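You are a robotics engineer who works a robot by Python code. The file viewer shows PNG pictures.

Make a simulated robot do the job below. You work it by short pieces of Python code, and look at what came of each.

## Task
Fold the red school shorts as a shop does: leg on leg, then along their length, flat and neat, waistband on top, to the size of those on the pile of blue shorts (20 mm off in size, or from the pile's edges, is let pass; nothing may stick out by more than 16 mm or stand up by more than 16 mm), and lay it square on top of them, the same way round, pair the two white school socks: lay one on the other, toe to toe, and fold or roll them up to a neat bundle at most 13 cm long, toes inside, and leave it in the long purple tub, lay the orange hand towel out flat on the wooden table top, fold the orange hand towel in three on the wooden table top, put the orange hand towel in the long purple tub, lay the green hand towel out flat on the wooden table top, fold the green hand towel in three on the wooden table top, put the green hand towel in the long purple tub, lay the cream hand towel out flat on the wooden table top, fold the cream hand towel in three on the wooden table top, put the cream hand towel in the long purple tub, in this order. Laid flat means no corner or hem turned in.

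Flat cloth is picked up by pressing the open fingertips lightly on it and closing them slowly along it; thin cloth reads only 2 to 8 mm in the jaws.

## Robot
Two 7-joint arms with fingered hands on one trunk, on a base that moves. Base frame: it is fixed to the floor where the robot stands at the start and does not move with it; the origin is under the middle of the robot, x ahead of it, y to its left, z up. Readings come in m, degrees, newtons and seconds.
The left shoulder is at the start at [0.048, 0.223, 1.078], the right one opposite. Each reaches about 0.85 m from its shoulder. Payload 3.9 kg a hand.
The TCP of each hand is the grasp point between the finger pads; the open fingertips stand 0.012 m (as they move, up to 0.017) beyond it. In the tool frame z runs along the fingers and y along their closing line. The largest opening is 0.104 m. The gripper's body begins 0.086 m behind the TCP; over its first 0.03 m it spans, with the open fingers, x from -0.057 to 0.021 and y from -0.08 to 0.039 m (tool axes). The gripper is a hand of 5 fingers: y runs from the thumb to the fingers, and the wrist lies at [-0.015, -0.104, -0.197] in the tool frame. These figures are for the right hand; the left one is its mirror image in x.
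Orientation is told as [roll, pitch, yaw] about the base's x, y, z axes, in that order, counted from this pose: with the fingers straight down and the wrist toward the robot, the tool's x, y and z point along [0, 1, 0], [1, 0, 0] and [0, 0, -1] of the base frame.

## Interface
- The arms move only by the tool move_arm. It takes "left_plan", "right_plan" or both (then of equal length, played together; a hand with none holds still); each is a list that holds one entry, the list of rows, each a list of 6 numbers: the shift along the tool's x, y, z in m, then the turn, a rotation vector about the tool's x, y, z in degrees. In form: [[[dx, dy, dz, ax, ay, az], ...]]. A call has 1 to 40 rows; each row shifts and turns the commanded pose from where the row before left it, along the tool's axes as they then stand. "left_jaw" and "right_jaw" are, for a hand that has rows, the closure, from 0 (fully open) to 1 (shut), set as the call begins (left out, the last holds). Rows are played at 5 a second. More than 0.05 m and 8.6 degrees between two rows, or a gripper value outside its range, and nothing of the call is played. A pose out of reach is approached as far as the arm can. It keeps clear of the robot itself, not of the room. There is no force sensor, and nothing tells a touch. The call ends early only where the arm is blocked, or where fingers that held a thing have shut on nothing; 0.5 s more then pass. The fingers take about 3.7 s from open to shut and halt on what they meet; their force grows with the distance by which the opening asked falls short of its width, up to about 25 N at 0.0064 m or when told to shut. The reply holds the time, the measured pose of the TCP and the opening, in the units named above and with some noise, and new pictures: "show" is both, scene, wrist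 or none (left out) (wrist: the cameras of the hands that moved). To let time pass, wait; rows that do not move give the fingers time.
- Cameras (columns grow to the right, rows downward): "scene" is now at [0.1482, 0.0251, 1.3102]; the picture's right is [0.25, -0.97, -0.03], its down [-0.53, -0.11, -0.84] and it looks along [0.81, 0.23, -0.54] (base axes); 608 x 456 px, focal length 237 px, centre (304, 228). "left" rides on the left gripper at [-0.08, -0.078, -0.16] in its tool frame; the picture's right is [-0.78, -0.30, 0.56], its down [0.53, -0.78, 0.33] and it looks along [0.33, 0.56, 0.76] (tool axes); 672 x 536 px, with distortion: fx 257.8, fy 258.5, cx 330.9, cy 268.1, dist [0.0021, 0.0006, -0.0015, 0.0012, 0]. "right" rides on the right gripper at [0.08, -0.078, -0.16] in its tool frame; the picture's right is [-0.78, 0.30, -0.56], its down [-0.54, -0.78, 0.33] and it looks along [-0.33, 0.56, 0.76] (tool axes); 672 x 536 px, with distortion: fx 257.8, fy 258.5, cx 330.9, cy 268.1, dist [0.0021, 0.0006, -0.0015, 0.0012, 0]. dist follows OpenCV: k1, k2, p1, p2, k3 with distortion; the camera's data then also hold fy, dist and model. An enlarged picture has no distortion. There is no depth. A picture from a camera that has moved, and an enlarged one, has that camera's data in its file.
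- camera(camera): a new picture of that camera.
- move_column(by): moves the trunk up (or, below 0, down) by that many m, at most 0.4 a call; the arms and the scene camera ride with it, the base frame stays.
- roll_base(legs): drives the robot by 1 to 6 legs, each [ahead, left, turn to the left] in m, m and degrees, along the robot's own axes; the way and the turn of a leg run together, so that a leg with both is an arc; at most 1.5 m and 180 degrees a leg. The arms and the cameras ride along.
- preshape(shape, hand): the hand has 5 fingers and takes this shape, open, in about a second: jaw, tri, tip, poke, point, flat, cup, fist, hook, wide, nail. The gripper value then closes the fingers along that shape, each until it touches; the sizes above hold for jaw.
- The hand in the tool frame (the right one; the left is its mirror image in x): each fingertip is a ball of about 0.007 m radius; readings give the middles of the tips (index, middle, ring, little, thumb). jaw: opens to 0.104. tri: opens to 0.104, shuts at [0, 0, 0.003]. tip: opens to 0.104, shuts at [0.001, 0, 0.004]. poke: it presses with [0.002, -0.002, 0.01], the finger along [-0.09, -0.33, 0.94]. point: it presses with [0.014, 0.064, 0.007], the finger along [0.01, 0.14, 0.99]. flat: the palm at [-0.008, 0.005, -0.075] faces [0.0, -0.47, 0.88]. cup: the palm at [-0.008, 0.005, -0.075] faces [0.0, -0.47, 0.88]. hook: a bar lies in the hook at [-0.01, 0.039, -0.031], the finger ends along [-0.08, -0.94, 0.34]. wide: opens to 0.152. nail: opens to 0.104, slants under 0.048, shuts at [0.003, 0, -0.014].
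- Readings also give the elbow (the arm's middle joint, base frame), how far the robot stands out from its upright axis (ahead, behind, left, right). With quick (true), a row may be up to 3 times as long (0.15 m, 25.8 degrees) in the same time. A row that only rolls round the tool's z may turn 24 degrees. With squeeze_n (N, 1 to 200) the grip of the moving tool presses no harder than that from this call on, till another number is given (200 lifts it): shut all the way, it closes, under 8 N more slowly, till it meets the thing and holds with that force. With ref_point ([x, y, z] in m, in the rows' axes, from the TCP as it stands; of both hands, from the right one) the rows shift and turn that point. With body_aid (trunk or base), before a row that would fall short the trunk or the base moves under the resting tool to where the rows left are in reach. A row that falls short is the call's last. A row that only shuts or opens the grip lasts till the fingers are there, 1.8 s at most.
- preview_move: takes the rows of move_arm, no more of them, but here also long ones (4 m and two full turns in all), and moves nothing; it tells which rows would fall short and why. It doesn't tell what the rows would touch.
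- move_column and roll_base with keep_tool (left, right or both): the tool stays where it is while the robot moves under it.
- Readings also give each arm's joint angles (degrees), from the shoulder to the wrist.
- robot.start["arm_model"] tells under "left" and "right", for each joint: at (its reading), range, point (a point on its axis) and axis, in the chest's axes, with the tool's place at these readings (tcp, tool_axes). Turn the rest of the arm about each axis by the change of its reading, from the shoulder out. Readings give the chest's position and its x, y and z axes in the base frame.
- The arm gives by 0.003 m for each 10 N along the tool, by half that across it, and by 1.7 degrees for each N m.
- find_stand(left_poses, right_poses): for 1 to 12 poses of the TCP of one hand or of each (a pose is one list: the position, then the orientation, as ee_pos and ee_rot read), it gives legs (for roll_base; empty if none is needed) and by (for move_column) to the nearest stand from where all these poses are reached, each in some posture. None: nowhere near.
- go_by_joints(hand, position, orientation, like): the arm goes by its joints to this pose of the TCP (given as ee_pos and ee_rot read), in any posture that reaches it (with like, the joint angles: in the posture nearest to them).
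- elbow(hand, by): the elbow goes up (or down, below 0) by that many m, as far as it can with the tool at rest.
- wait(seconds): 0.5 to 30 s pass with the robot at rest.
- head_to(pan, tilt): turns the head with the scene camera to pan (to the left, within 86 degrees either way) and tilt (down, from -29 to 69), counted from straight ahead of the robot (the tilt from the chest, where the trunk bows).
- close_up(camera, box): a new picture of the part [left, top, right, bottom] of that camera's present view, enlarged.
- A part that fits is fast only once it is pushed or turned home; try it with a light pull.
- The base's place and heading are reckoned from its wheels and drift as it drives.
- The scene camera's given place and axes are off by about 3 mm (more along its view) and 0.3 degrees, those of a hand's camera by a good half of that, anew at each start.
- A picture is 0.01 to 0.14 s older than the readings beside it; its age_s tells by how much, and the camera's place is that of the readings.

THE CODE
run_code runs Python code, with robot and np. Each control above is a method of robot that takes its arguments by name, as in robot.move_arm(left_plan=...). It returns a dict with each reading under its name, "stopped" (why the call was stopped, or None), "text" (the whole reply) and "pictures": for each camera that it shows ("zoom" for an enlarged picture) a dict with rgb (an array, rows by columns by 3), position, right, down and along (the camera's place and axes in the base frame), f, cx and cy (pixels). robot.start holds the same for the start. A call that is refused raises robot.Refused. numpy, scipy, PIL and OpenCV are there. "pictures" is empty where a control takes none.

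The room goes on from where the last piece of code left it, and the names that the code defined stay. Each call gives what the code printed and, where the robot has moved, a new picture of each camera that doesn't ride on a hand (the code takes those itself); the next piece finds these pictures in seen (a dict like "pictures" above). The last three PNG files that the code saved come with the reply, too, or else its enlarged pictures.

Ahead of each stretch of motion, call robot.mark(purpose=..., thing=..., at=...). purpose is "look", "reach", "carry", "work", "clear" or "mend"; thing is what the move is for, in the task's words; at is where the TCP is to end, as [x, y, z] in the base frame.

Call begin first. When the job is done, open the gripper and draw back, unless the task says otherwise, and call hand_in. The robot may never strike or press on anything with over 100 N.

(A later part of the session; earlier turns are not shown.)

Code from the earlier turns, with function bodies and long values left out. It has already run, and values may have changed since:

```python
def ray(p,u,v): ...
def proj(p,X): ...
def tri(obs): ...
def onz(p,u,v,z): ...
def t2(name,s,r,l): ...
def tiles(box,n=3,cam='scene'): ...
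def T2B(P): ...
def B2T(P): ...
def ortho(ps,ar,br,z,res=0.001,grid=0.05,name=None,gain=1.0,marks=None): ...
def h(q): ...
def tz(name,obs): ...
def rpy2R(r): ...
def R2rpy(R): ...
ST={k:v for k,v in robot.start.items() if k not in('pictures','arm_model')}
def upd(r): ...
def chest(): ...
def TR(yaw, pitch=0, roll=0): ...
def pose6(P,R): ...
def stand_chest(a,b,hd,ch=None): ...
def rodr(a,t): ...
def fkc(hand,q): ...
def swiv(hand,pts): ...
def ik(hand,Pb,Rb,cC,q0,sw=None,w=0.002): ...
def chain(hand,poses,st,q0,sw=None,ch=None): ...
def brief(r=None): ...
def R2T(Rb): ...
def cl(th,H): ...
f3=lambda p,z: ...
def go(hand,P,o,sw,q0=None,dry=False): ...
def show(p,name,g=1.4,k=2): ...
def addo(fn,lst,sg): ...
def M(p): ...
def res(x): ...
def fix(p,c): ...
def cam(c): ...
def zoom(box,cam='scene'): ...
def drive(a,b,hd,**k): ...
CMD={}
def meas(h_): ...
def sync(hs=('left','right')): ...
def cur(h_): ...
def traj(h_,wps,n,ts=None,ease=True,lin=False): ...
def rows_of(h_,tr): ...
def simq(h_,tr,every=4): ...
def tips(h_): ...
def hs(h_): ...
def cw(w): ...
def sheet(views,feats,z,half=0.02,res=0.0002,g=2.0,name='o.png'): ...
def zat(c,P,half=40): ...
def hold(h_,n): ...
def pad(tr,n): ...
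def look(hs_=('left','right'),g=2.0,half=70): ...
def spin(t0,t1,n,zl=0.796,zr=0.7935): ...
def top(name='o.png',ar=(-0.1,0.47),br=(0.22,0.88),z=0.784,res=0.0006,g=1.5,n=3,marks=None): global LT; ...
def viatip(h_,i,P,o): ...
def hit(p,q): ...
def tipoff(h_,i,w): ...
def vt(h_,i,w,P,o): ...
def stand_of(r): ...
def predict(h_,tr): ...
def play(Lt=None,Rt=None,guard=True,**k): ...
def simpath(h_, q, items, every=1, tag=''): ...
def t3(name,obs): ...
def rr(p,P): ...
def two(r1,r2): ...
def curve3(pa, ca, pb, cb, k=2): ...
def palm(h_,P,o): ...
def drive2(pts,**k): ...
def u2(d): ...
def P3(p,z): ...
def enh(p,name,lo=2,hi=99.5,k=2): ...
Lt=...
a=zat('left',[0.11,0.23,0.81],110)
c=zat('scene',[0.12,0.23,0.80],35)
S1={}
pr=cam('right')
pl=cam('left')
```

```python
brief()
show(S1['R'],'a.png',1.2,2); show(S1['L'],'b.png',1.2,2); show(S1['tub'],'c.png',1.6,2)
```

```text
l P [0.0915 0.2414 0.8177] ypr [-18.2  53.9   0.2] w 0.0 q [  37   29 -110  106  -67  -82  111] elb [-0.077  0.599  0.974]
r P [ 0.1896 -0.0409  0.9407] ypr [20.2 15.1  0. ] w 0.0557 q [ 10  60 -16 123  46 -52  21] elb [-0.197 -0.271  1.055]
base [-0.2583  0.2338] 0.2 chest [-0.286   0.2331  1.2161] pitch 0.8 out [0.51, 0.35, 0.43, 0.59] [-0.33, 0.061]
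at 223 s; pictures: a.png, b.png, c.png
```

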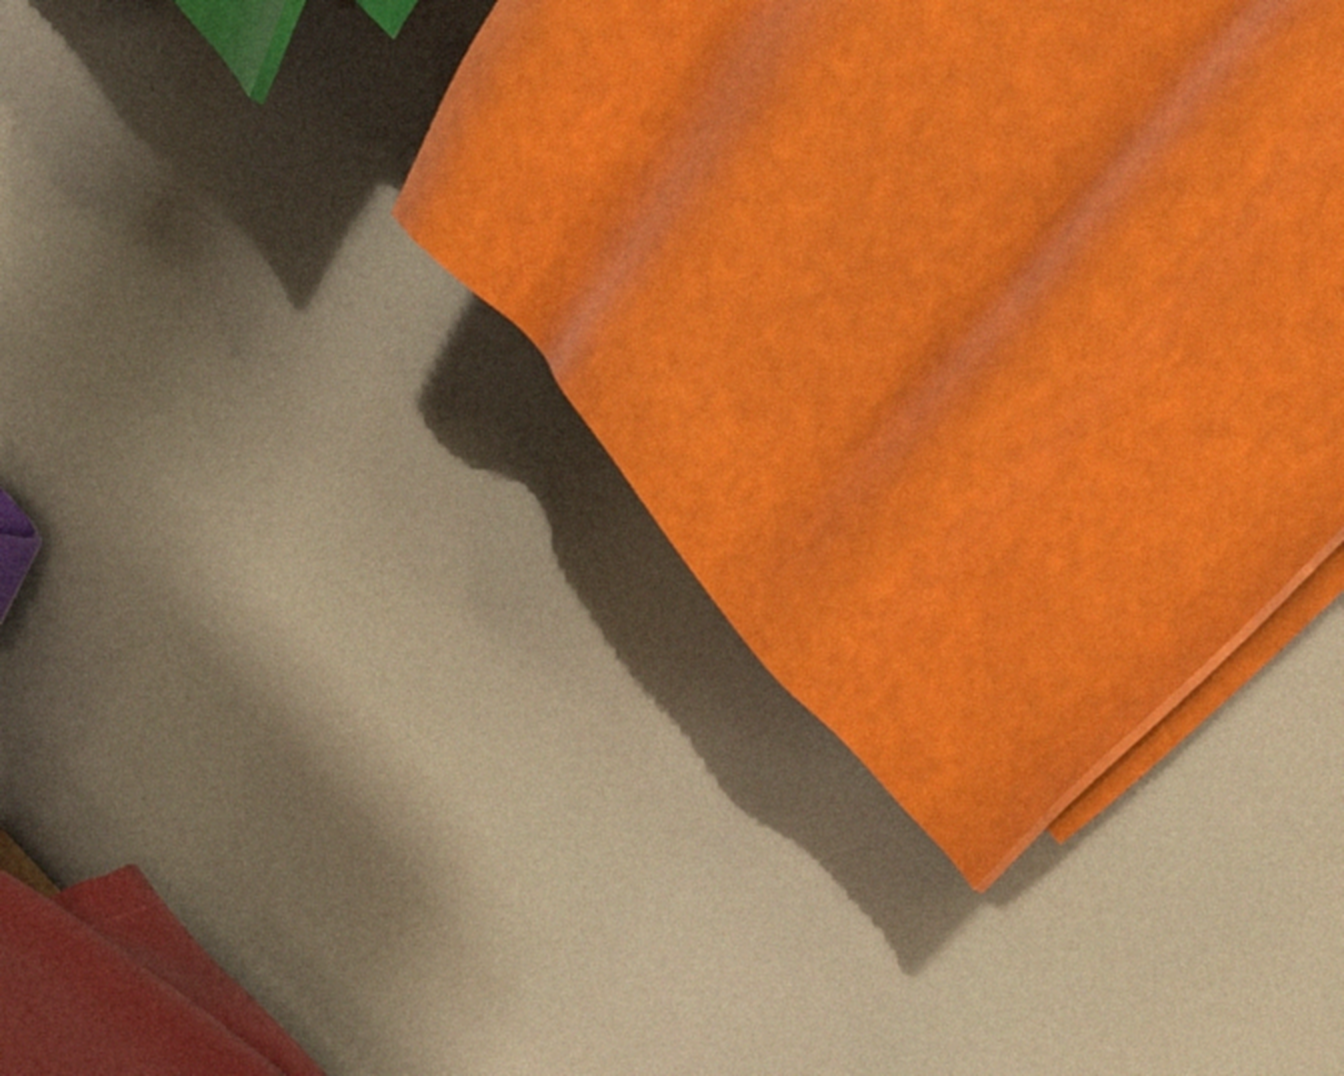

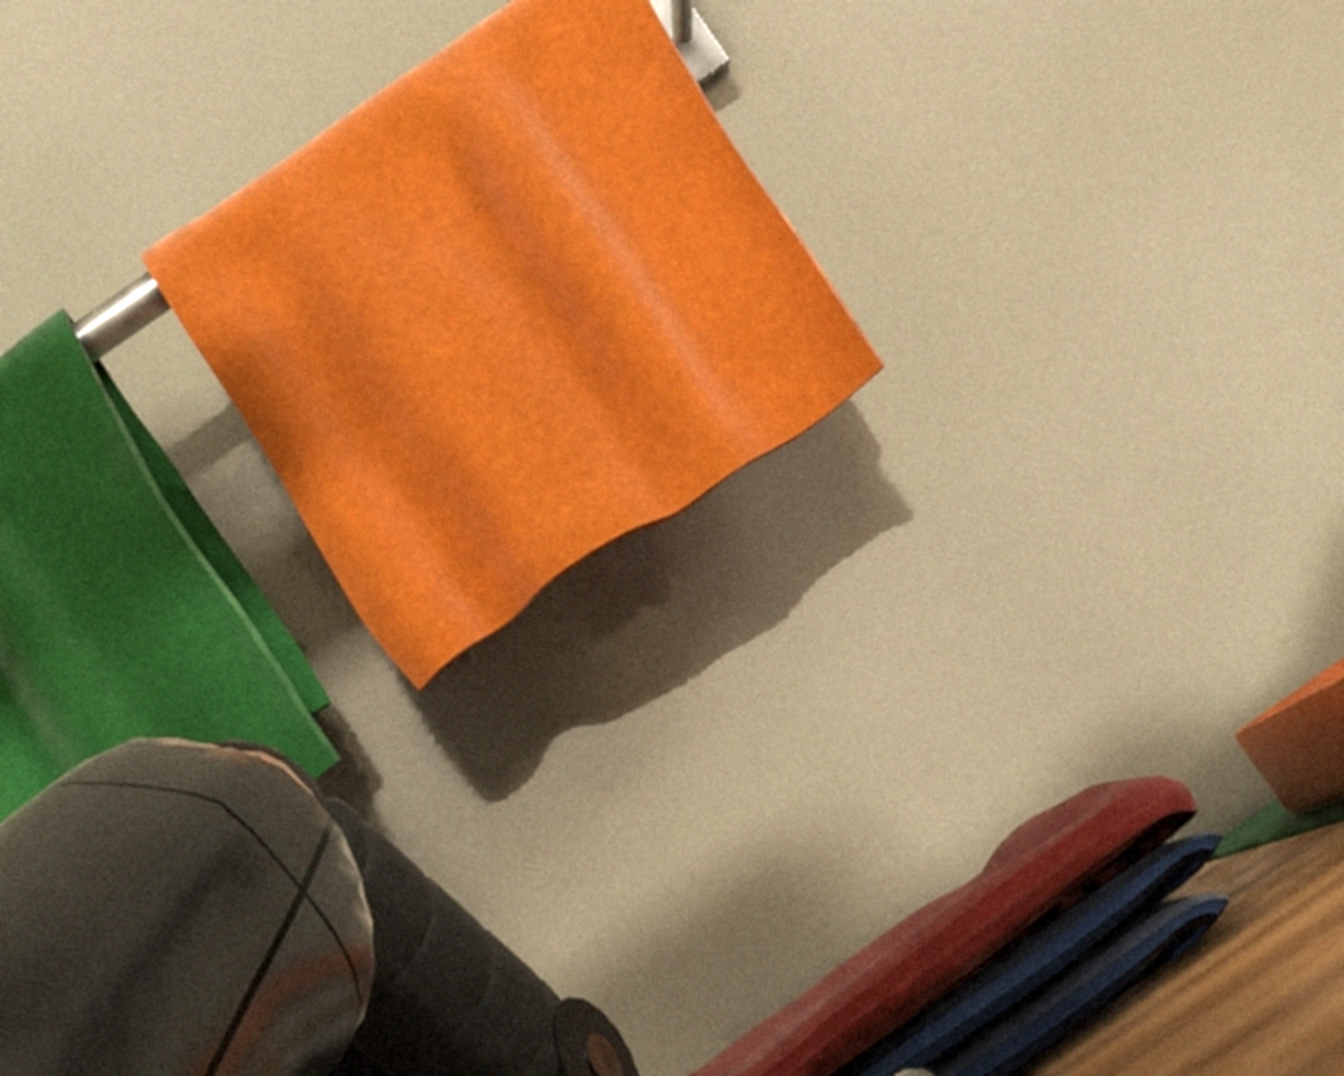

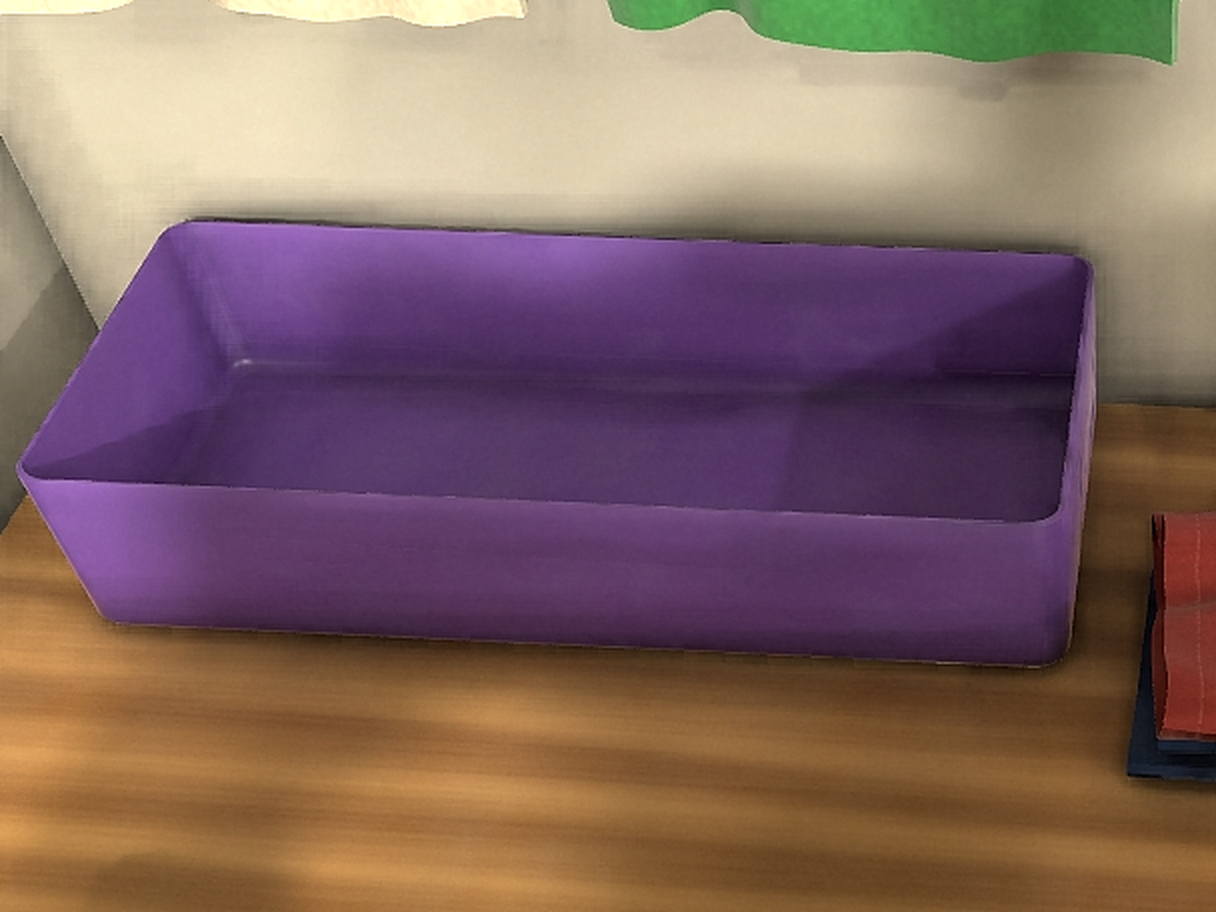

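```python
so,sr,sl=S1['or'],S1['R'],S1['L']
tz('or FR',[(so,(853,796)),(sr,(981,891)),(sl,(883,367))])
tz('or FL',[(so,(144,755)),(sr,(393,212)),(sl,(419,688))])
tz('gr FR',[(so,(10,775)),(sr,(258,102)),(sl,(340,761))])
tz('gr BR',[(so,(48,645)),(sr,(394,38)),(sl,(329,704))])
for aa in(0.57,0.58,0.59):
    # orange back right corner on a plane a=const
    p=sr; u,v=h((1062,843)); P0=B2T(onz(p,u,v,1.0)); P1=B2T(onz(p,u,v,1.1)); t=(aa-P0[0])/(P1[0]-P0[0]); print('or BR',P0+t*(P1-P0))
st=S1['tub']
for nm,uv,z in(('rim FL',(18,468),.858),('rim FR',(1058,520),.858),('rim BL',(180,220),.858),('rim BR',(1090,260),.858),('foot FL',(103,620),.78),('foot FR',(1060,663),.78),('floor BL',(240,368),.785),('floor back',(900,392),.785)):
    print(nm,B2T(onz(st,*h(uv),z)))
print(robot.start['arm_model']['left'])
```

```text
or FR [0.5324 0.0149 1.0194] [0.0021, 0.0015, 0.003]
or FL [0.5325 0.2413 1.0198] [0.0024, 0.0023, 0.0022]
gr FR [0.5288 0.2841 1.013 ] [0.0019, 0.0018, 0.0019]
gr BR [0.5562 0.276  1.0423] [0.0033, 0.002, 0.003]
or BR [0.57   0.0098 1.0359]
or BR [0.58   0.0101 1.0352]
or BR [0.59   0.0104 1.0345]
rim FL [0.4234 0.7846 0.858 ]
rim FR [0.4329 0.3215 0.858 ]
rim BL [0.6123 0.7865 0.858 ]
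rim BR [0.6217 0.3269 0.858 ]
foot FL [0.4081 0.773  0.78  ]
foot FR [0.4226 0.3213 0.78  ]
floor BL [0.5902 0.7743 0.785 ]
floor back [0.6032 0.4252 0.785 ]
{'at': [20.01, 146.72, 57.32, 77.54, 138.45, -110.83, 37.46], 'range': [[-66.0, 170.0], [-23.0, 147.0], [-147.0, 147.0], [2.0, 144.0], [-164.0, 164.0], [-115.0, 115.0], [-172.0, 172.0]], 'point': [[0.0401, 0.1523, 0.0008], [0.0401, 0.2218, 0.0009], [0.012, 0.2757, 0.0781], [-0.0466, 0.3872, 0.2708], [-0.0266, 0.3459, 0.3583], [0.0308, 0.2288, 0.5172], [0.0694, 0.2289, 0.478]], 'axis': [[0.0001, -1.0, -0.0011], [0.9397, -0.0002, 0.342], [0.286, -0.5479, -0.7862], [0.8922, 0.4515, 0.0099], [-0.2795, 0.5695, -0.773], [-0.4324, -0.7935, -0.4282], [-0.7018, -0.002, 0.7124]], 'slides': [False, False, False, False, False, False, False], 'tcp': [0.1604, 0.2142, 0.3354], 'tool_axes': [[-0.001, 1.0, 0.0018], [0.9913, 0.0008, 0.1317], [0.1317, 0.0019, -0.9913]]}
at 223 s; pictures: none, as the robot has not moved
```

```python
z1=zat('scene',[0.55,0.255,1.2],20); show(z1,'a.png',1.2,2)
z2=zat('left',[0.55,0.255,1.19],24); show(z2,'b.png',1.2,2)
z3=zat('right',[0.55,0.0,1.17],50); show(z3,'c.png',1.0,2)
```

```text
at 228 s; pictures: a.png, b.png, c.png
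```

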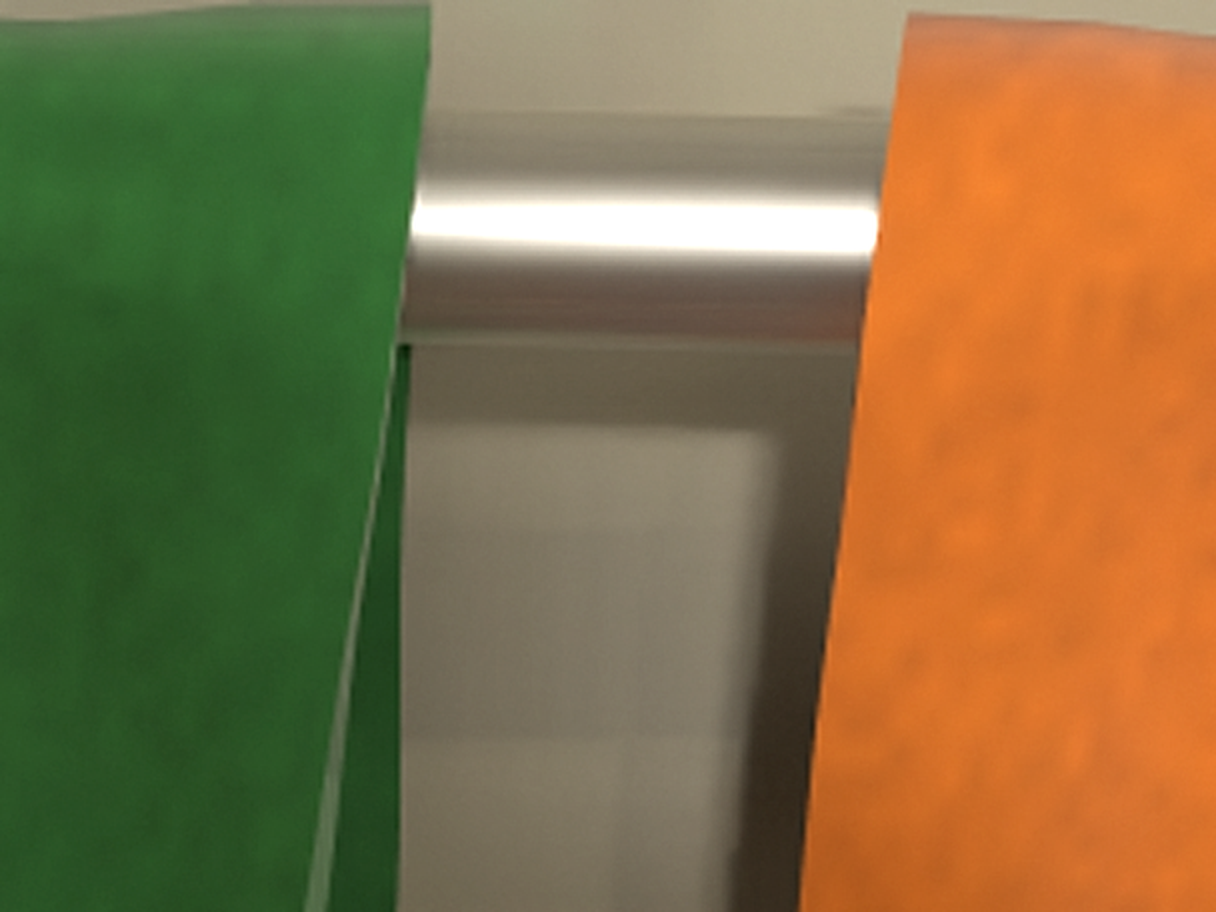

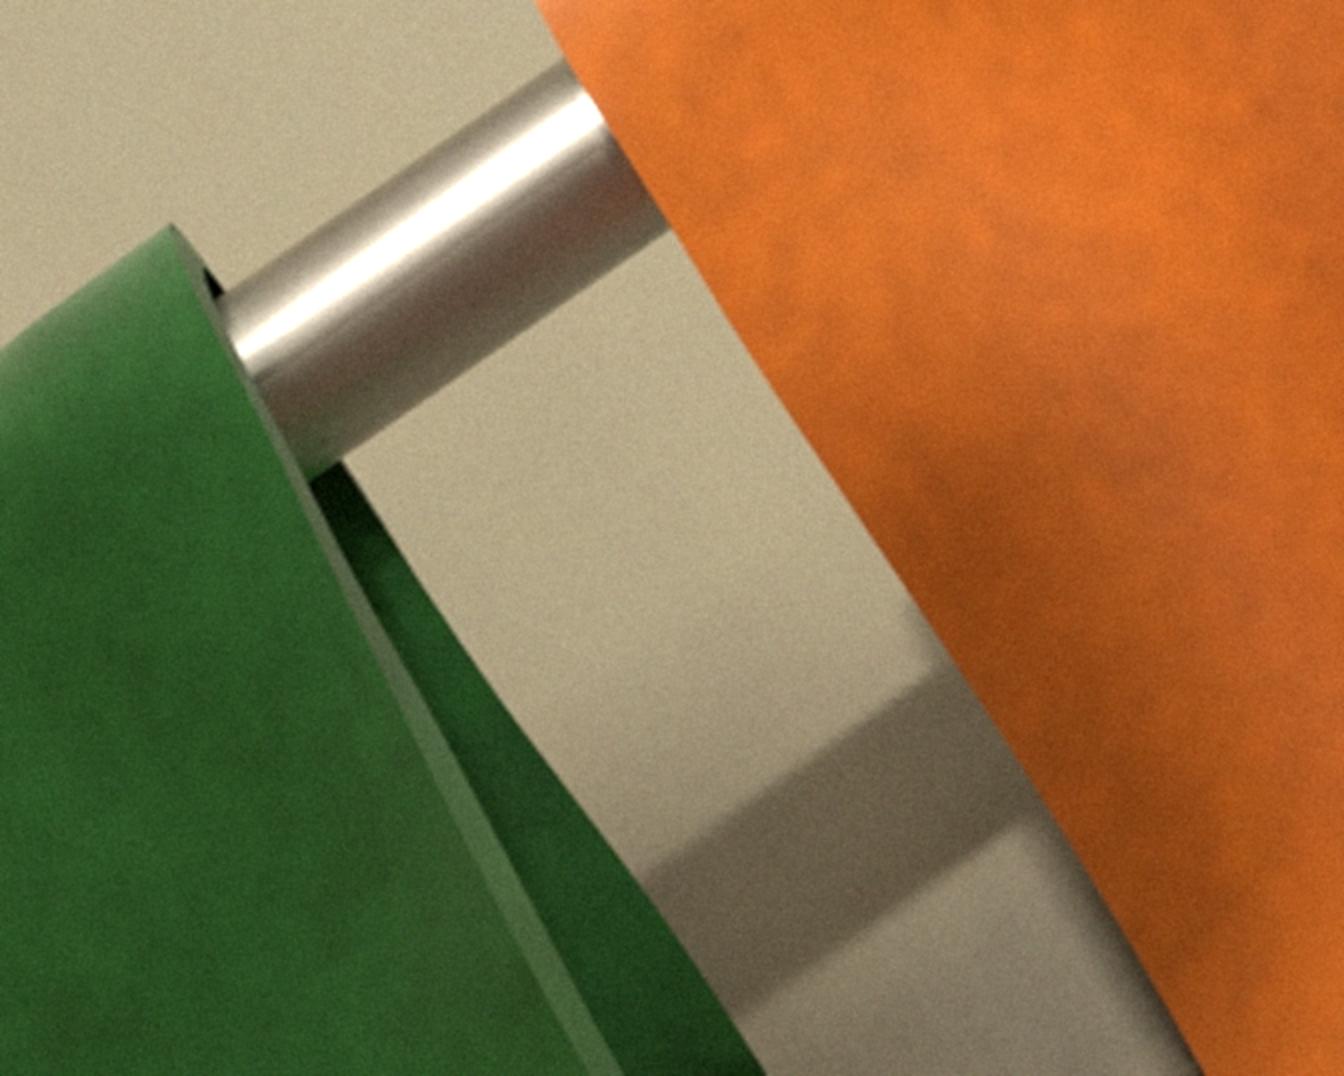

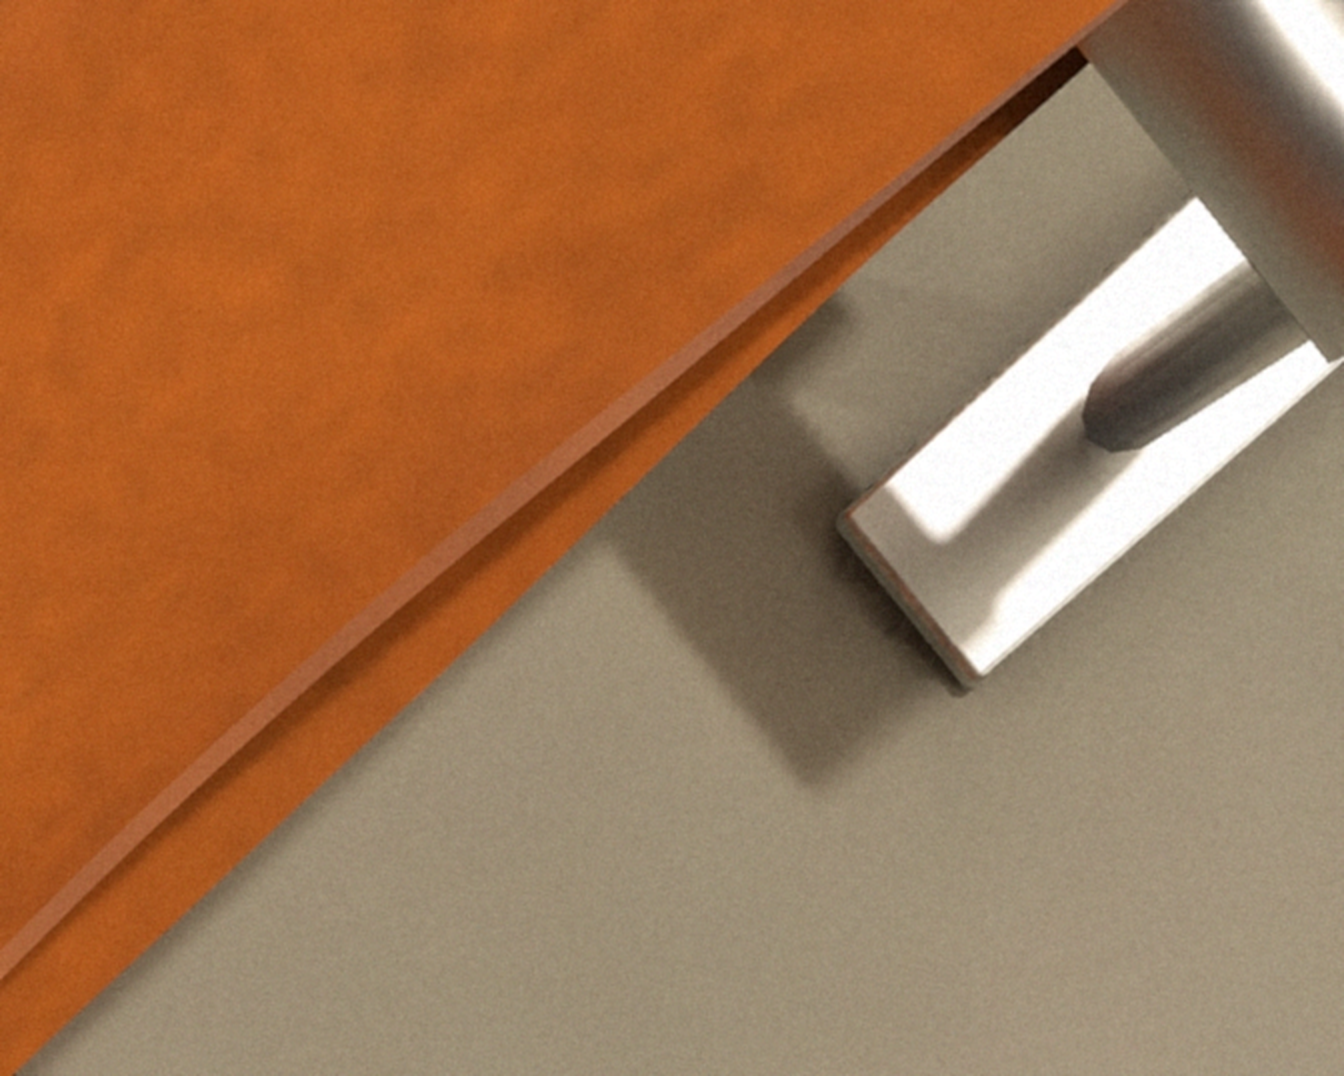

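```python
tz('rail axis',[(z1,(645,230)),(z2,(450,265))])
tz('rail top',[(z1,(645,112)),(z2,(395,178))])
tz('green top',[(z1,(430,8)),(z2,(172,226))])
p=zat('scene',[0.0,0.12,0.78],30); show(p,'a.png',1.3,2); pe=p
top('o.png',ar=(-0.05,0.47),br=(0.25,0.88),z=0.780,res=0.0007,g=1.4)
```

```text
rail axis [0.544  0.2546 1.2187] [0.0026, 0.0026]
rail top [0.5427 0.2547 1.2272] [0.0021, 0.0021]
green top [0.541  0.2731 1.2342] [0.0025, 0.0025]
at 232 s; pictures: a.png, o.png
```

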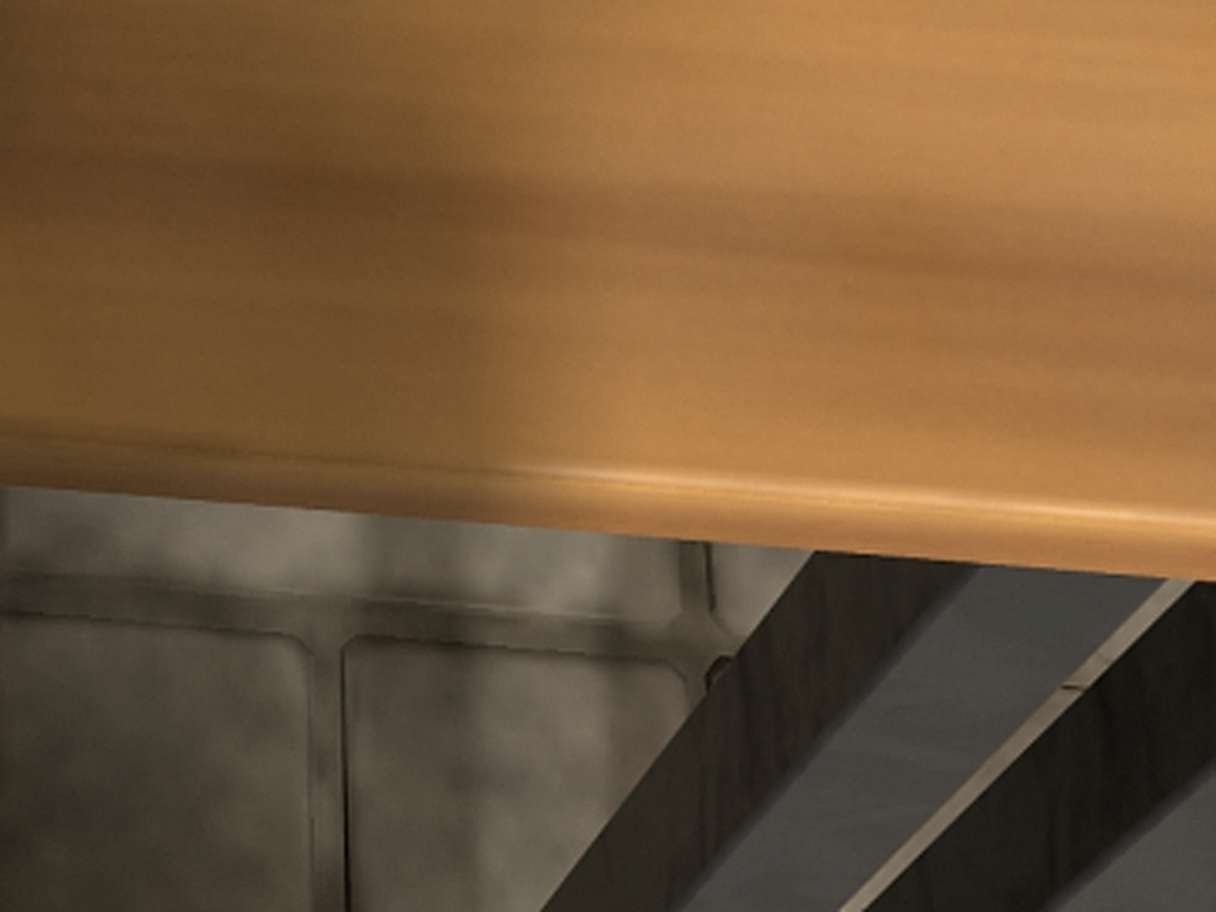

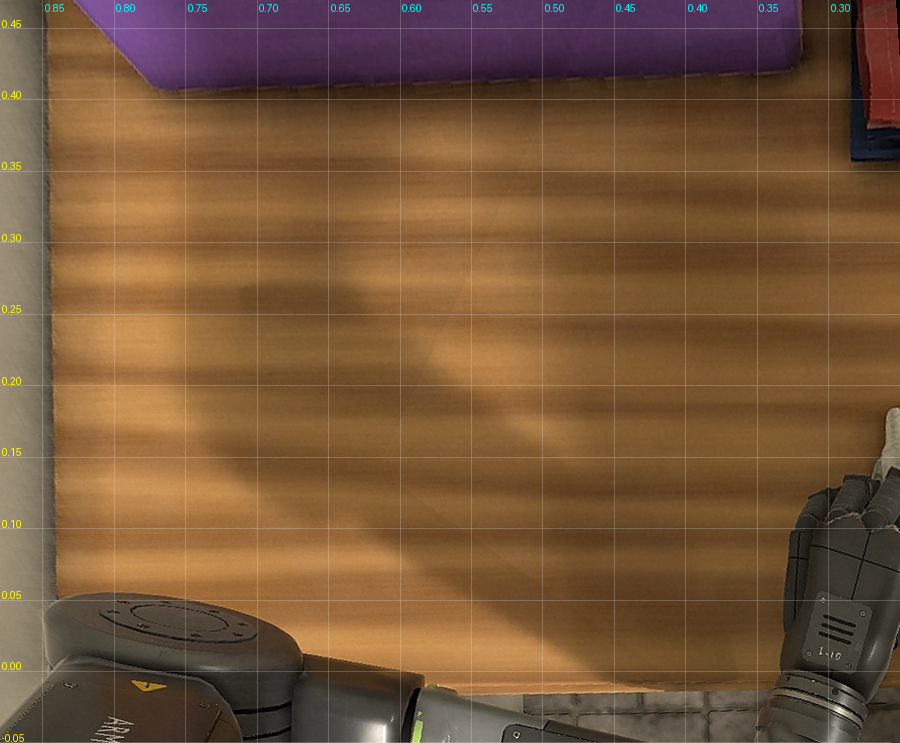

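```python
qL=np.array(ST['left_joint angles']); qR=np.array(ST['right_joint angles'])
print('swivel now',ik('left',*CMD['left'],chest(),qL)[4],ik('right',*CMD['right'],chest(),qR)[4])
for st_ in[(-0.12,0.31,-15),(-0.11,0.32,-8)]:
    print('stand',st_)
    for sw in(15,35):
        chain('left',[((0.40,0.55,0.98),(40,45,0)),((0.513,0.715,0.86),(80,45,0)),((0.505,0.676,0.817),(80,30,0))],st_,[40,10,-20,80,0,-40,0],sw)
        chain('left',[((0.52,0.219,1.057),(0,102,-12))],st_,[40,10,-20,80,0,40,0],sw)
        chain('left',[((0.52,0.219,1.057),(0,102,-12))],st_,[40,10,-60,80,-90,-60,120],sw)
        chain('right',[((0.52,0.037,1.057),(0,102,12))],st_,[40,10,-20,80,0,40,0],sw)
        chain('right',[((0.52,0.037,1.057),(0,102,12))],st_,[40,10,-20,80,120,-60,-100],sw)
print(B2T(T2B([0,0,0])+TR(0,0,12)@np.array([0,0,-0.2])))
```

```text
swivel now 68.63218679843413 66.29242602258375
stand (-0.12, 0.31, -15)
l (0.4, 0.55, 0.98) (40, 45, 0) q [  6  12 -13 122 -60 -82  55] err 0.000 0.0 elb [0.01 0.57 0.9 ] wr [0.23 0.42 1.05] sw 15
l (0.513, 0.715, 0.86) (80, 45, 0) q [ 37  14  -3  49 -69 -88  94] err 0.000 0.0 elb [0.16 0.55 0.97] wr [0.46 0.51 0.93] sw 15
l (0.505, 0.676, 0.817) (80, 30, 0) q [ 36  13  -4  53 -54 -90  92] err 0.000 0.0 elb [0.16 0.54 0.97] wr [0.46 0.49 0.94] sw 15
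l (0.52, 0.219, 1.057) (0, 102, -12) q [ 31  -1 -27  60  32  54 -34] err 0.000 0.0 elb [0.12 0.46 0.94] wr [0.36 0.27 0.92] sw 15
l (0.52, 0.219, 1.057) (0, 102, -12) q [  31   -1  -27   60 -148  -54  146] err 0.000 0.0 elb [0.12 0.46 0.94] wr [0.36 0.27 0.92] sw 15
r (0.52, 0.037, 1.057) (0, 102, 12) q [ 46   2 -17  34  -3  64  20] err 0.000 0.0 elb [0.07 0.02 1.  ] wr [ 0.36 -0.02  0.92] sw 15
r (0.52, 0.037, 1.057) (0, 102, 12) q [  45   -1   -5   34  164  -64 -156] err 0.000 0.0 elb [0.07 0.04 0.99] wr [ 0.36 -0.02  0.92] sw 3
l (0.4, 0.55, 0.98) (40, 45, 0) q [ 12  28 -26 122 -51 -97  65] err 0.000 0.0 elb [0.06 0.65 0.93] wr [0.23 0.42 1.05] sw 35
l (0.513, 0.715, 0.86) (80, 45, 0) q [ 39  22 -22  49 -51 -95  99] err 0.000 0.0 elb [0.17 0.58 0.98] wr [0.46 0.51 0.93] sw 35
l (0.505, 0.676, 0.817) (80, 30, 0) q [ 38  21 -23  53 -36 -96  99] err 0.000 0.0 elb [0.17 0.58 0.98] wr [0.46 0.49 0.94] sw 35
l (0.52, 0.219, 1.057) (0, 102, -12) q [ 37   7 -45  60  54  61 -43] err 0.000 0.0 elb [0.15 0.49 0.96] wr [0.36 0.27 0.92] sw 35
l (0.52, 0.219, 1.057) (0, 102, -12) q [  37    7  -45   60 -126  -62  137] err 0.000 0.0 elb [0.15 0.49 0.96] wr [0.36 0.27 0.92] sw 35
r (0.52, 0.037, 1.057) (0, 102, 12) q [ 48   7 -36  34  19  65  14] err 0.000 0.0 elb [ 0.07 -0.    1.01] wr [ 0.36 -0.02  0.92] sw 35
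r (0.52, 0.037, 1.057) (0, 102, 12) q [  45   -1   -5   34  164  -64 -156] err 0.000 0.0 elb [0.07 0.04 0.99] wr [ 0.36 -0.02  0.92] sw 3
stand (-0.11, 0.32, -8)
l (0.4, 0.55, 0.98) (40, 45, 0) q [ 11  10 -22 118 -61 -83  56] err 0.000 0.0 elb [0.01 0.58 0.9 ] wr [0.23 0.42 1.05] sw 15
l (0.513, 0.715, 0.86) (80, 45, 0) q [ 43   8 -11  40 -69 -88  98] err 0.000 0.0 elb [0.17 0.55 0.99] wr [0.46 0.51 0.93] sw 15
l (0.505, 0.676, 0.817) (80, 30, 0) q [ 42   7 -12  45 -54 -89  95] err 0.000 0.0 elb [0.16 0.55 0.98] wr [0.46 0.49 0.94] sw 15
l (0.52, 0.219, 1.057) (0, 102, -12) q [ 35  -8 -33  52  31  57 -32] err 0.000 0.0 elb [0.12 0.46 0.96] wr [0.36 0.27 0.92] sw 15
l (0.52, 0.219, 1.057) (0, 102, -12) q [  36   -8  -33   52 -149  -57  147] err 0.000 0.0 elb [0.12 0.46 0.96] wr [0.36 0.27 0.92] sw 15
r (0.52, 0.037, 1.057) (0, 102, 12) q [35 10 -9 52 -4 56 22] err 0.000 0.0 elb [0.06 0.02 0.96] wr [ 0.36 -0.02  0.92] sw 15
r (0.52, 0.037, 1.057) (0, 102, 12) q [  35    5    0   52  164  -57 -152] err 0.000 0.0 elb [0.06 0.04 0.96] wr [ 0.36 -0.02  0.92] sw 5
l (0.4, 0.55, 0.98) (40, 45, 0) q [ 19  24 -36 118 -51 -98  66] err 0.000 0.0 elb [0.06 0.65 0.93] wr [0.23 0.42 1.05] sw 35
l (0.513, 0.715, 0.86) (80, 45, 0) q [ 45  14 -30  40 -50 -94 102] err 0.000 0.0 elb [0.18 0.58 1.  ] wr [0.46 0.51 0.93] sw 35
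l (0.505, 0.676, 0.817) (80, 30, 0) q [ 45  14 -31  45 -35 -94 101] err 0.000 0.0 elb [0.17 0.58 1.  ] wr [0.46 0.49 0.94] sw 35
l (0.52, 0.219, 1.057) (0, 102, -12) q [ 41  -2 -51  52  53  63 -40] err 0.000 0.0 elb [0.15 0.49 0.97] wr [0.36 0.27 0.92] sw 35
l (0.52, 0.219, 1.057) (0, 102, -12) q [  41   -2  -51   52 -127  -63  140] err 0.000 0.0 elb [0.15 0.49 0.97] wr [0.36 0.27 0.92] sw 35
r (0.52, 0.037, 1.057) (0, 102, 12) q [ 38  17 -28  52  20  58  11] err 0.000 0.0 elb [ 0.06 -0.02  0.97] wr [ 0.36 -0.02  0.92] sw 35
r (0.52, 0.037, 1.057) (0, 102, 12) q [  35    5    0   52  164  -57 -152] err 0.000 0.0 elb [0.06 0.04 0.96] wr [ 0.36 -0.02  0.92] sw 5
[-0.     -0.0416  0.1956]
at 232 s; pictures: none, as the robot has not moved
```

```python
s0=(-0.2583,0.2338,0.2); s1=(-0.11,0.32,-10)
def ride(P,o,sa,sb):
    d=np.array(P[:2])-sa[:2]; t=np.radians(sb[2]-sa[2]); d=np.array([[np.cos(t),-np.sin(t)],[np.sin(t),np.cos(t)]])@d
    return np.r_[np.array(sb[:2])+d,P[2]],(o[0]+sb[2]-sa[2],)+tuple(o[1:])
P1,o1=(0.20,0.40,0.97),(20,48,0); P2,o2=ride(P1,o1,s0,s1)
items=[(cur('left')[0],tuple(cur('left')[1]),s0),((0.11,0.26,0.90),(-12,52,0),s0),(P1,o1,s0),(P2,o2,s1),((0.46,0.66,0.96),(60,46,0),s1),((0.513,0.715,0.86),(80,45,0),s1),((0.505,0.676,0.817),(80,30,0),s1),((0.45,0.55,0.98),(50,40,0),s1),((0.49,0.22,1.04),(0,100,-12),s1)]
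simpath('left',qL,items)
print('with elbow lowered')
q=chain('left',[((0.11,0.26,0.90),(-12,52,0))],s0,qL,35)
simpath('left',q,items[1:])
PR,oR=ride(cur('right')[0],tuple(cur('right')[1]),s0,s1)
simpath('right',qR,[(PR,oR,s1),((0.40,0.0,1.02),(5,65,8),s1),((0.52,0.037,1.057),(0,102,12),s1)])
```

```text
l  [0.11 0.26 0.9 ] [-12, 52, 0] q [  42   32 -104  122  -56  -87   98] e 0.000 elb [-0.06  0.62  1.  ] maxb 0.62 minz 0.98 wr [-0.1   0.32  0.94] sw 67
l  [0.2  0.4  0.97] [20, 48, 0] q [  47   37  -85  125  -36 -105   90] e 0.000 elb [-0.05  0.64  1.03] maxb 0.64 minz 1.00 wr [-0.01  0.34  1.02] sw 70
l  [0.37  0.402 0.97 ] [9.8, 48, 0] q [  47   37  -85  125  -36 -105   90] e 0.000 elb [0.17 0.68 1.03] maxb 0.68 minz 1.03 wr [0.15 0.38 1.02] sw 70
l  [0.46 0.66 0.96] [60, 46, 0] q [  46   44  -63   97  -21 -115   97] e 0.000 elb [0.16 0.72 1.05] maxb 0.72 minz 1.03 wr [0.34 0.48 1.02] sw 72
l  [0.513 0.715 0.86 ] [80, 45, 0] q [  51   25  -60   44  -20 -102  110] e 0.000 elb [0.2  0.62 1.03] maxb 0.71 minz 1.03 wr [0.46 0.51 0.93] sw 66
l  [0.505 0.676 0.817] [80, 30, 0] q [  49   23  -54   48  -12 -100  110] e 0.000 elb [0.19 0.61 1.02] maxb 0.61 minz 1.02 wr [0.46 0.49 0.94] sw 59
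l  [0.45 0.55 0.98] [50, 40, 0] q [  40   31  -51  104  -32 -115   80] e 0.000 elb [0.16 0.66 1.  ] maxb 0.66 minz 1.00 wr [0.31 0.4  1.06] sw 53
l  [0.49 0.22 1.04] [0, 100, -12] q [ 55  10 -92  63 -85 -85 127] e 0.000 elb [0.21 0.53 1.03] maxb 0.64 minz 1.00 wr [0.32 0.28 0.9 ] sw 78
with elbow lowered
l (0.11, 0.26, 0.9) (-12, 52, 0) q [ 11  31 -70 122 -67 -62  83] err 0.000 0.0 elb [-0.19  0.61  0.93] wr [-0.1   0.32  0.94] sw 35
l  [0.2  0.4  0.97] [20, 48, 0] q [ 17  26 -51 125 -51 -85  68] e 0.000 elb [-0.15  0.59  0.93] maxb 0.61 minz 0.93 wr [-0.01  0.34  1.02] sw 38
l  [0.37  0.402 0.97 ] [9.8, 48, 0] q [ 17  26 -51 125 -51 -85  68] e 0.000 elb [0.06 0.65 0.93] maxb 0.65 minz 0.93 wr [0.15 0.38 1.02] sw 38
l  [0.46 0.66 0.96] [60, 46, 0] q [  26   28  -28   97  -49 -100   75] e 0.000 elb [0.1  0.66 0.96] maxb 0.66 minz 0.93 wr [0.34 0.48 1.02] sw 39
l  [0.513 0.715 0.86 ] [80, 45, 0] q [ 42  16 -26  44 -53 -94 100] e 0.000 elb [0.17 0.58 0.99] maxb 0.65 minz 0.96 wr [0.46 0.51 0.93] sw 33
l  [0.505 0.676 0.817] [80, 30, 0] q [ 41  13 -20  48 -44 -93  97] e 0.000 elb [0.17 0.57 0.98] maxb 0.58 minz 0.98 wr [0.46 0.49 0.94] sw 26
l  [0.45 0.55 0.98] [50, 40, 0] q [  29   20  -33  104  -48 -105   67] e 0.000 elb [0.12 0.61 0.95] maxb 0.61 minz 0.95 wr [0.31 0.4  1.06] sw 33
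l  [0.49 0.22 1.04] [0, 100, -12] q [ 48   9 -77  63 -98 -76 127] e 0.000 elb [0.18 0.53 1.  ] maxb 0.60 minz 0.95 wr [0.32 0.28 0.9 ] sw 63
r  [0.4  0.   1.02] [5, 65, 8] q [ 11  38 -15 105  30   1  14] e 0.000 elb [-0.11 -0.11  0.96] maxb 0.00 minz 0.96 wr [ 0.19 -0.06  1.01] sw 47
r  [0.52  0.037 1.057] [0, 102, 12] q [ 40  15 -29  49  18  59  13] e 0.000 elb [ 0.06 -0.01  0.98] maxb 0.00 minz 0.95 wr [ 0.36 -0.02  0.92] sw 34
at 232 s; pictures: none, as the robot has not moved
```

```python
robot.mark(purpose='carry',thing='white school socks',at=list(map(float,T2B([0.505,0.676,0.817]))))
Lt=traj('left',[((0.11,0.255,0.885),(-14,53,0)),((0.19,0.38,0.96),(10,50,0))],11,ts=[.38,1])
play(Lt,None)
r=robot.elbow(hand='left',by=-0.085); upd(r); hs('left')
drive(-0.11,0.32,-10); sync()
a=zat('left',B2T(meas('left')[0])+[0,0,-0.03],110); show(a,'a.png',1.5,2)
b=cam('right'); show(b,'b.png',1.3,2)
```

```text
t 235.4
l P [0.1904 0.3806 0.96  ] dev mm [0.4 0.6 0. ] ypr [ 9.9 50.1  0.2] w 0.0 tipz [953.9 953.4 953.2 962.5 939. ] q [ 48  41 -91 127 -40 -97  94] elb [-0.06  0.66  1.04]
l P [0.1893 0.3799 0.9601] dev mm [-0.7 -0.1  0.1] ypr [10.4 49.9 -0.4] w 0.0 tipz [954.  953.4 953.1 962.4 939.1] q [ 20  35 -59 127 -50 -80  76] elb [-0.15  0.63  0.96]
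leg [0.1406 0.0987] -10.200000000000001
stopped: None t 243.6
l P [0.3532 0.3852 0.9601] ypr [ 0.5 50.  -0.4] w 0.0 q [ 20  35 -59 127 -50 -80  76] elb [0.064 0.691 0.955]
r P [ 0.2808 -0.0287  0.9409] ypr [10.2 15.1  0. ] w 0.0557 q [ 10  60 -16 123  46 -52  21] elb [-0.139 -0.188  1.055]
base [-0.1154  0.3194] -10.0 chest [-0.1407  0.3229  1.216 ] pitch 0.8 out [0.51, 0.35, 0.47, 0.59] [-0.33, 0.061]
at 244 s; pictures: scene, a.png, b.png
```

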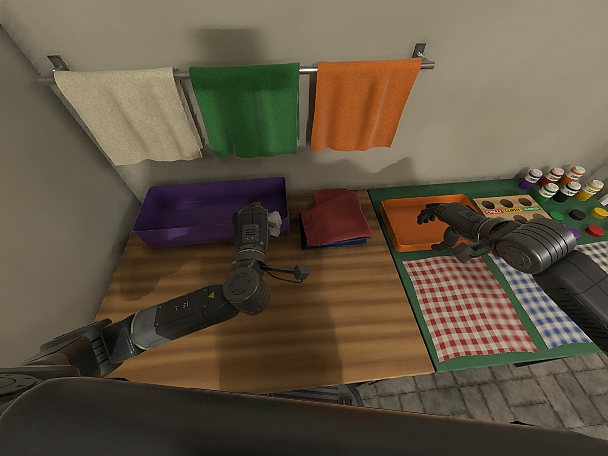

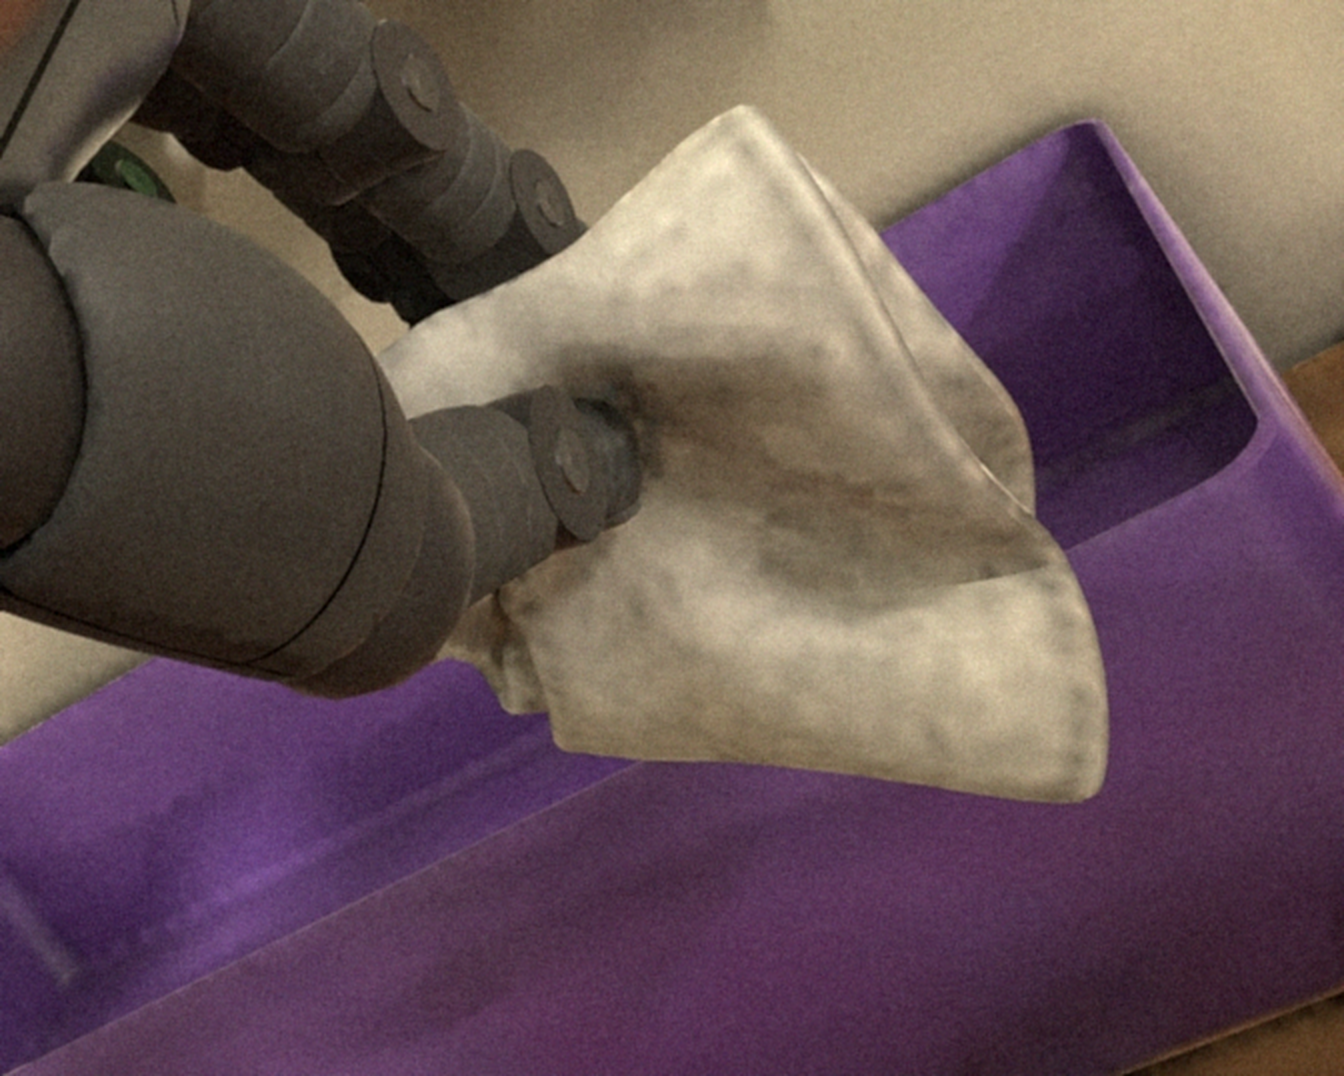

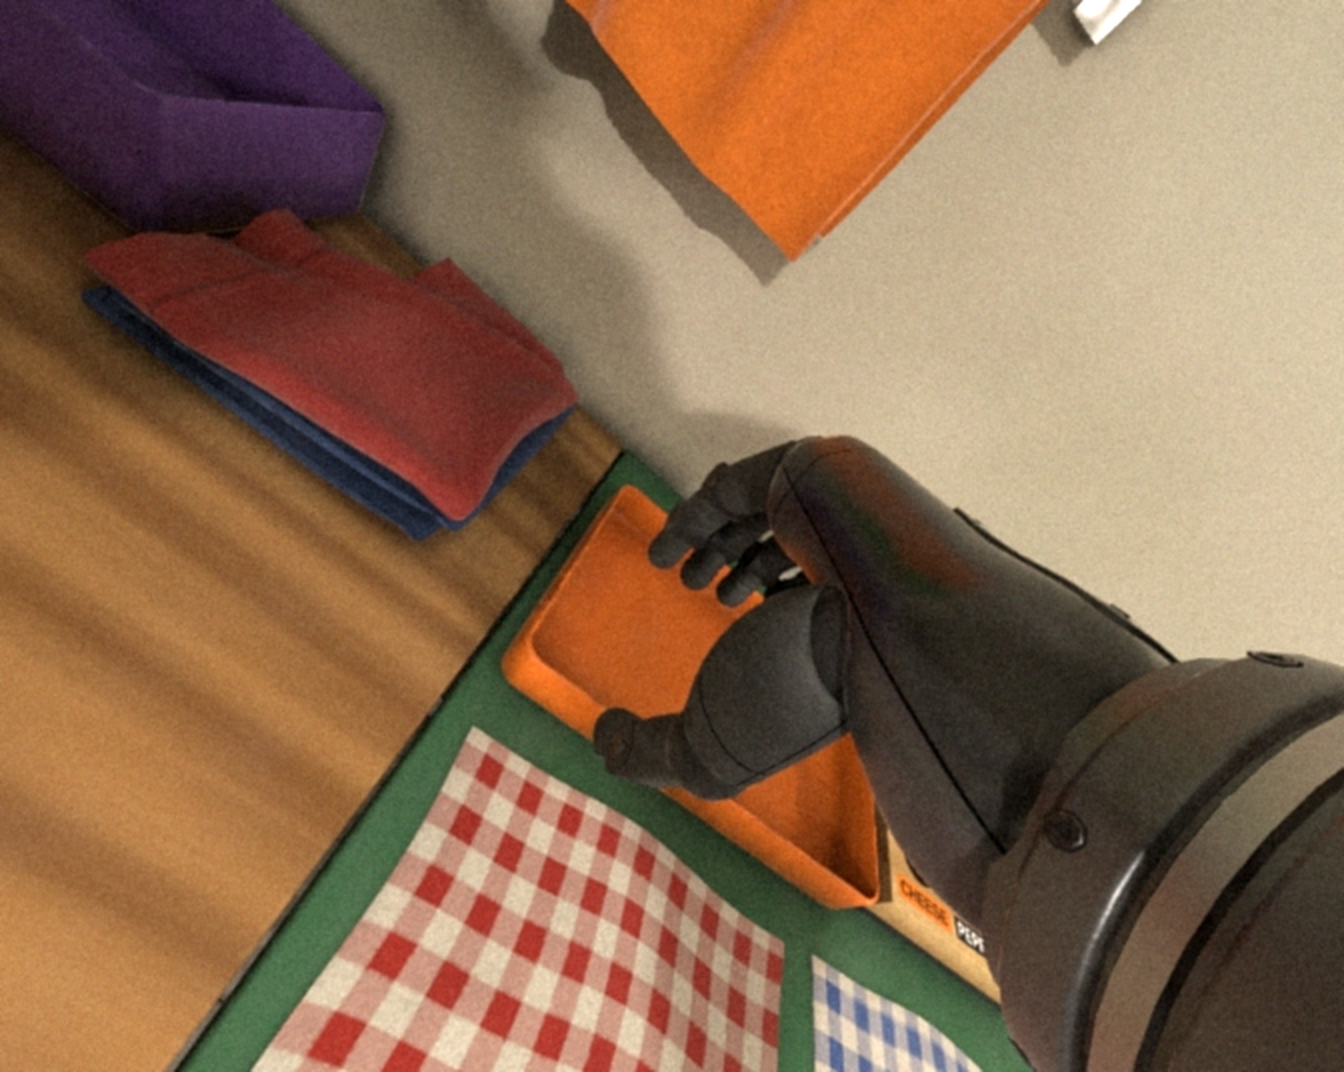

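```python
c=zat('scene',[0.5,0.545,0.84],90); show(c,'c.png',1.7,2)
print(proj(c,T2B(np.array([[0.43,0.32,0.865],[0.62,0.32,0.865]])))*2)
```

```text
[[1071.9322  506.6535]
 [1057.5147  232.4006]]
at 244 s; pictures: c.png
```

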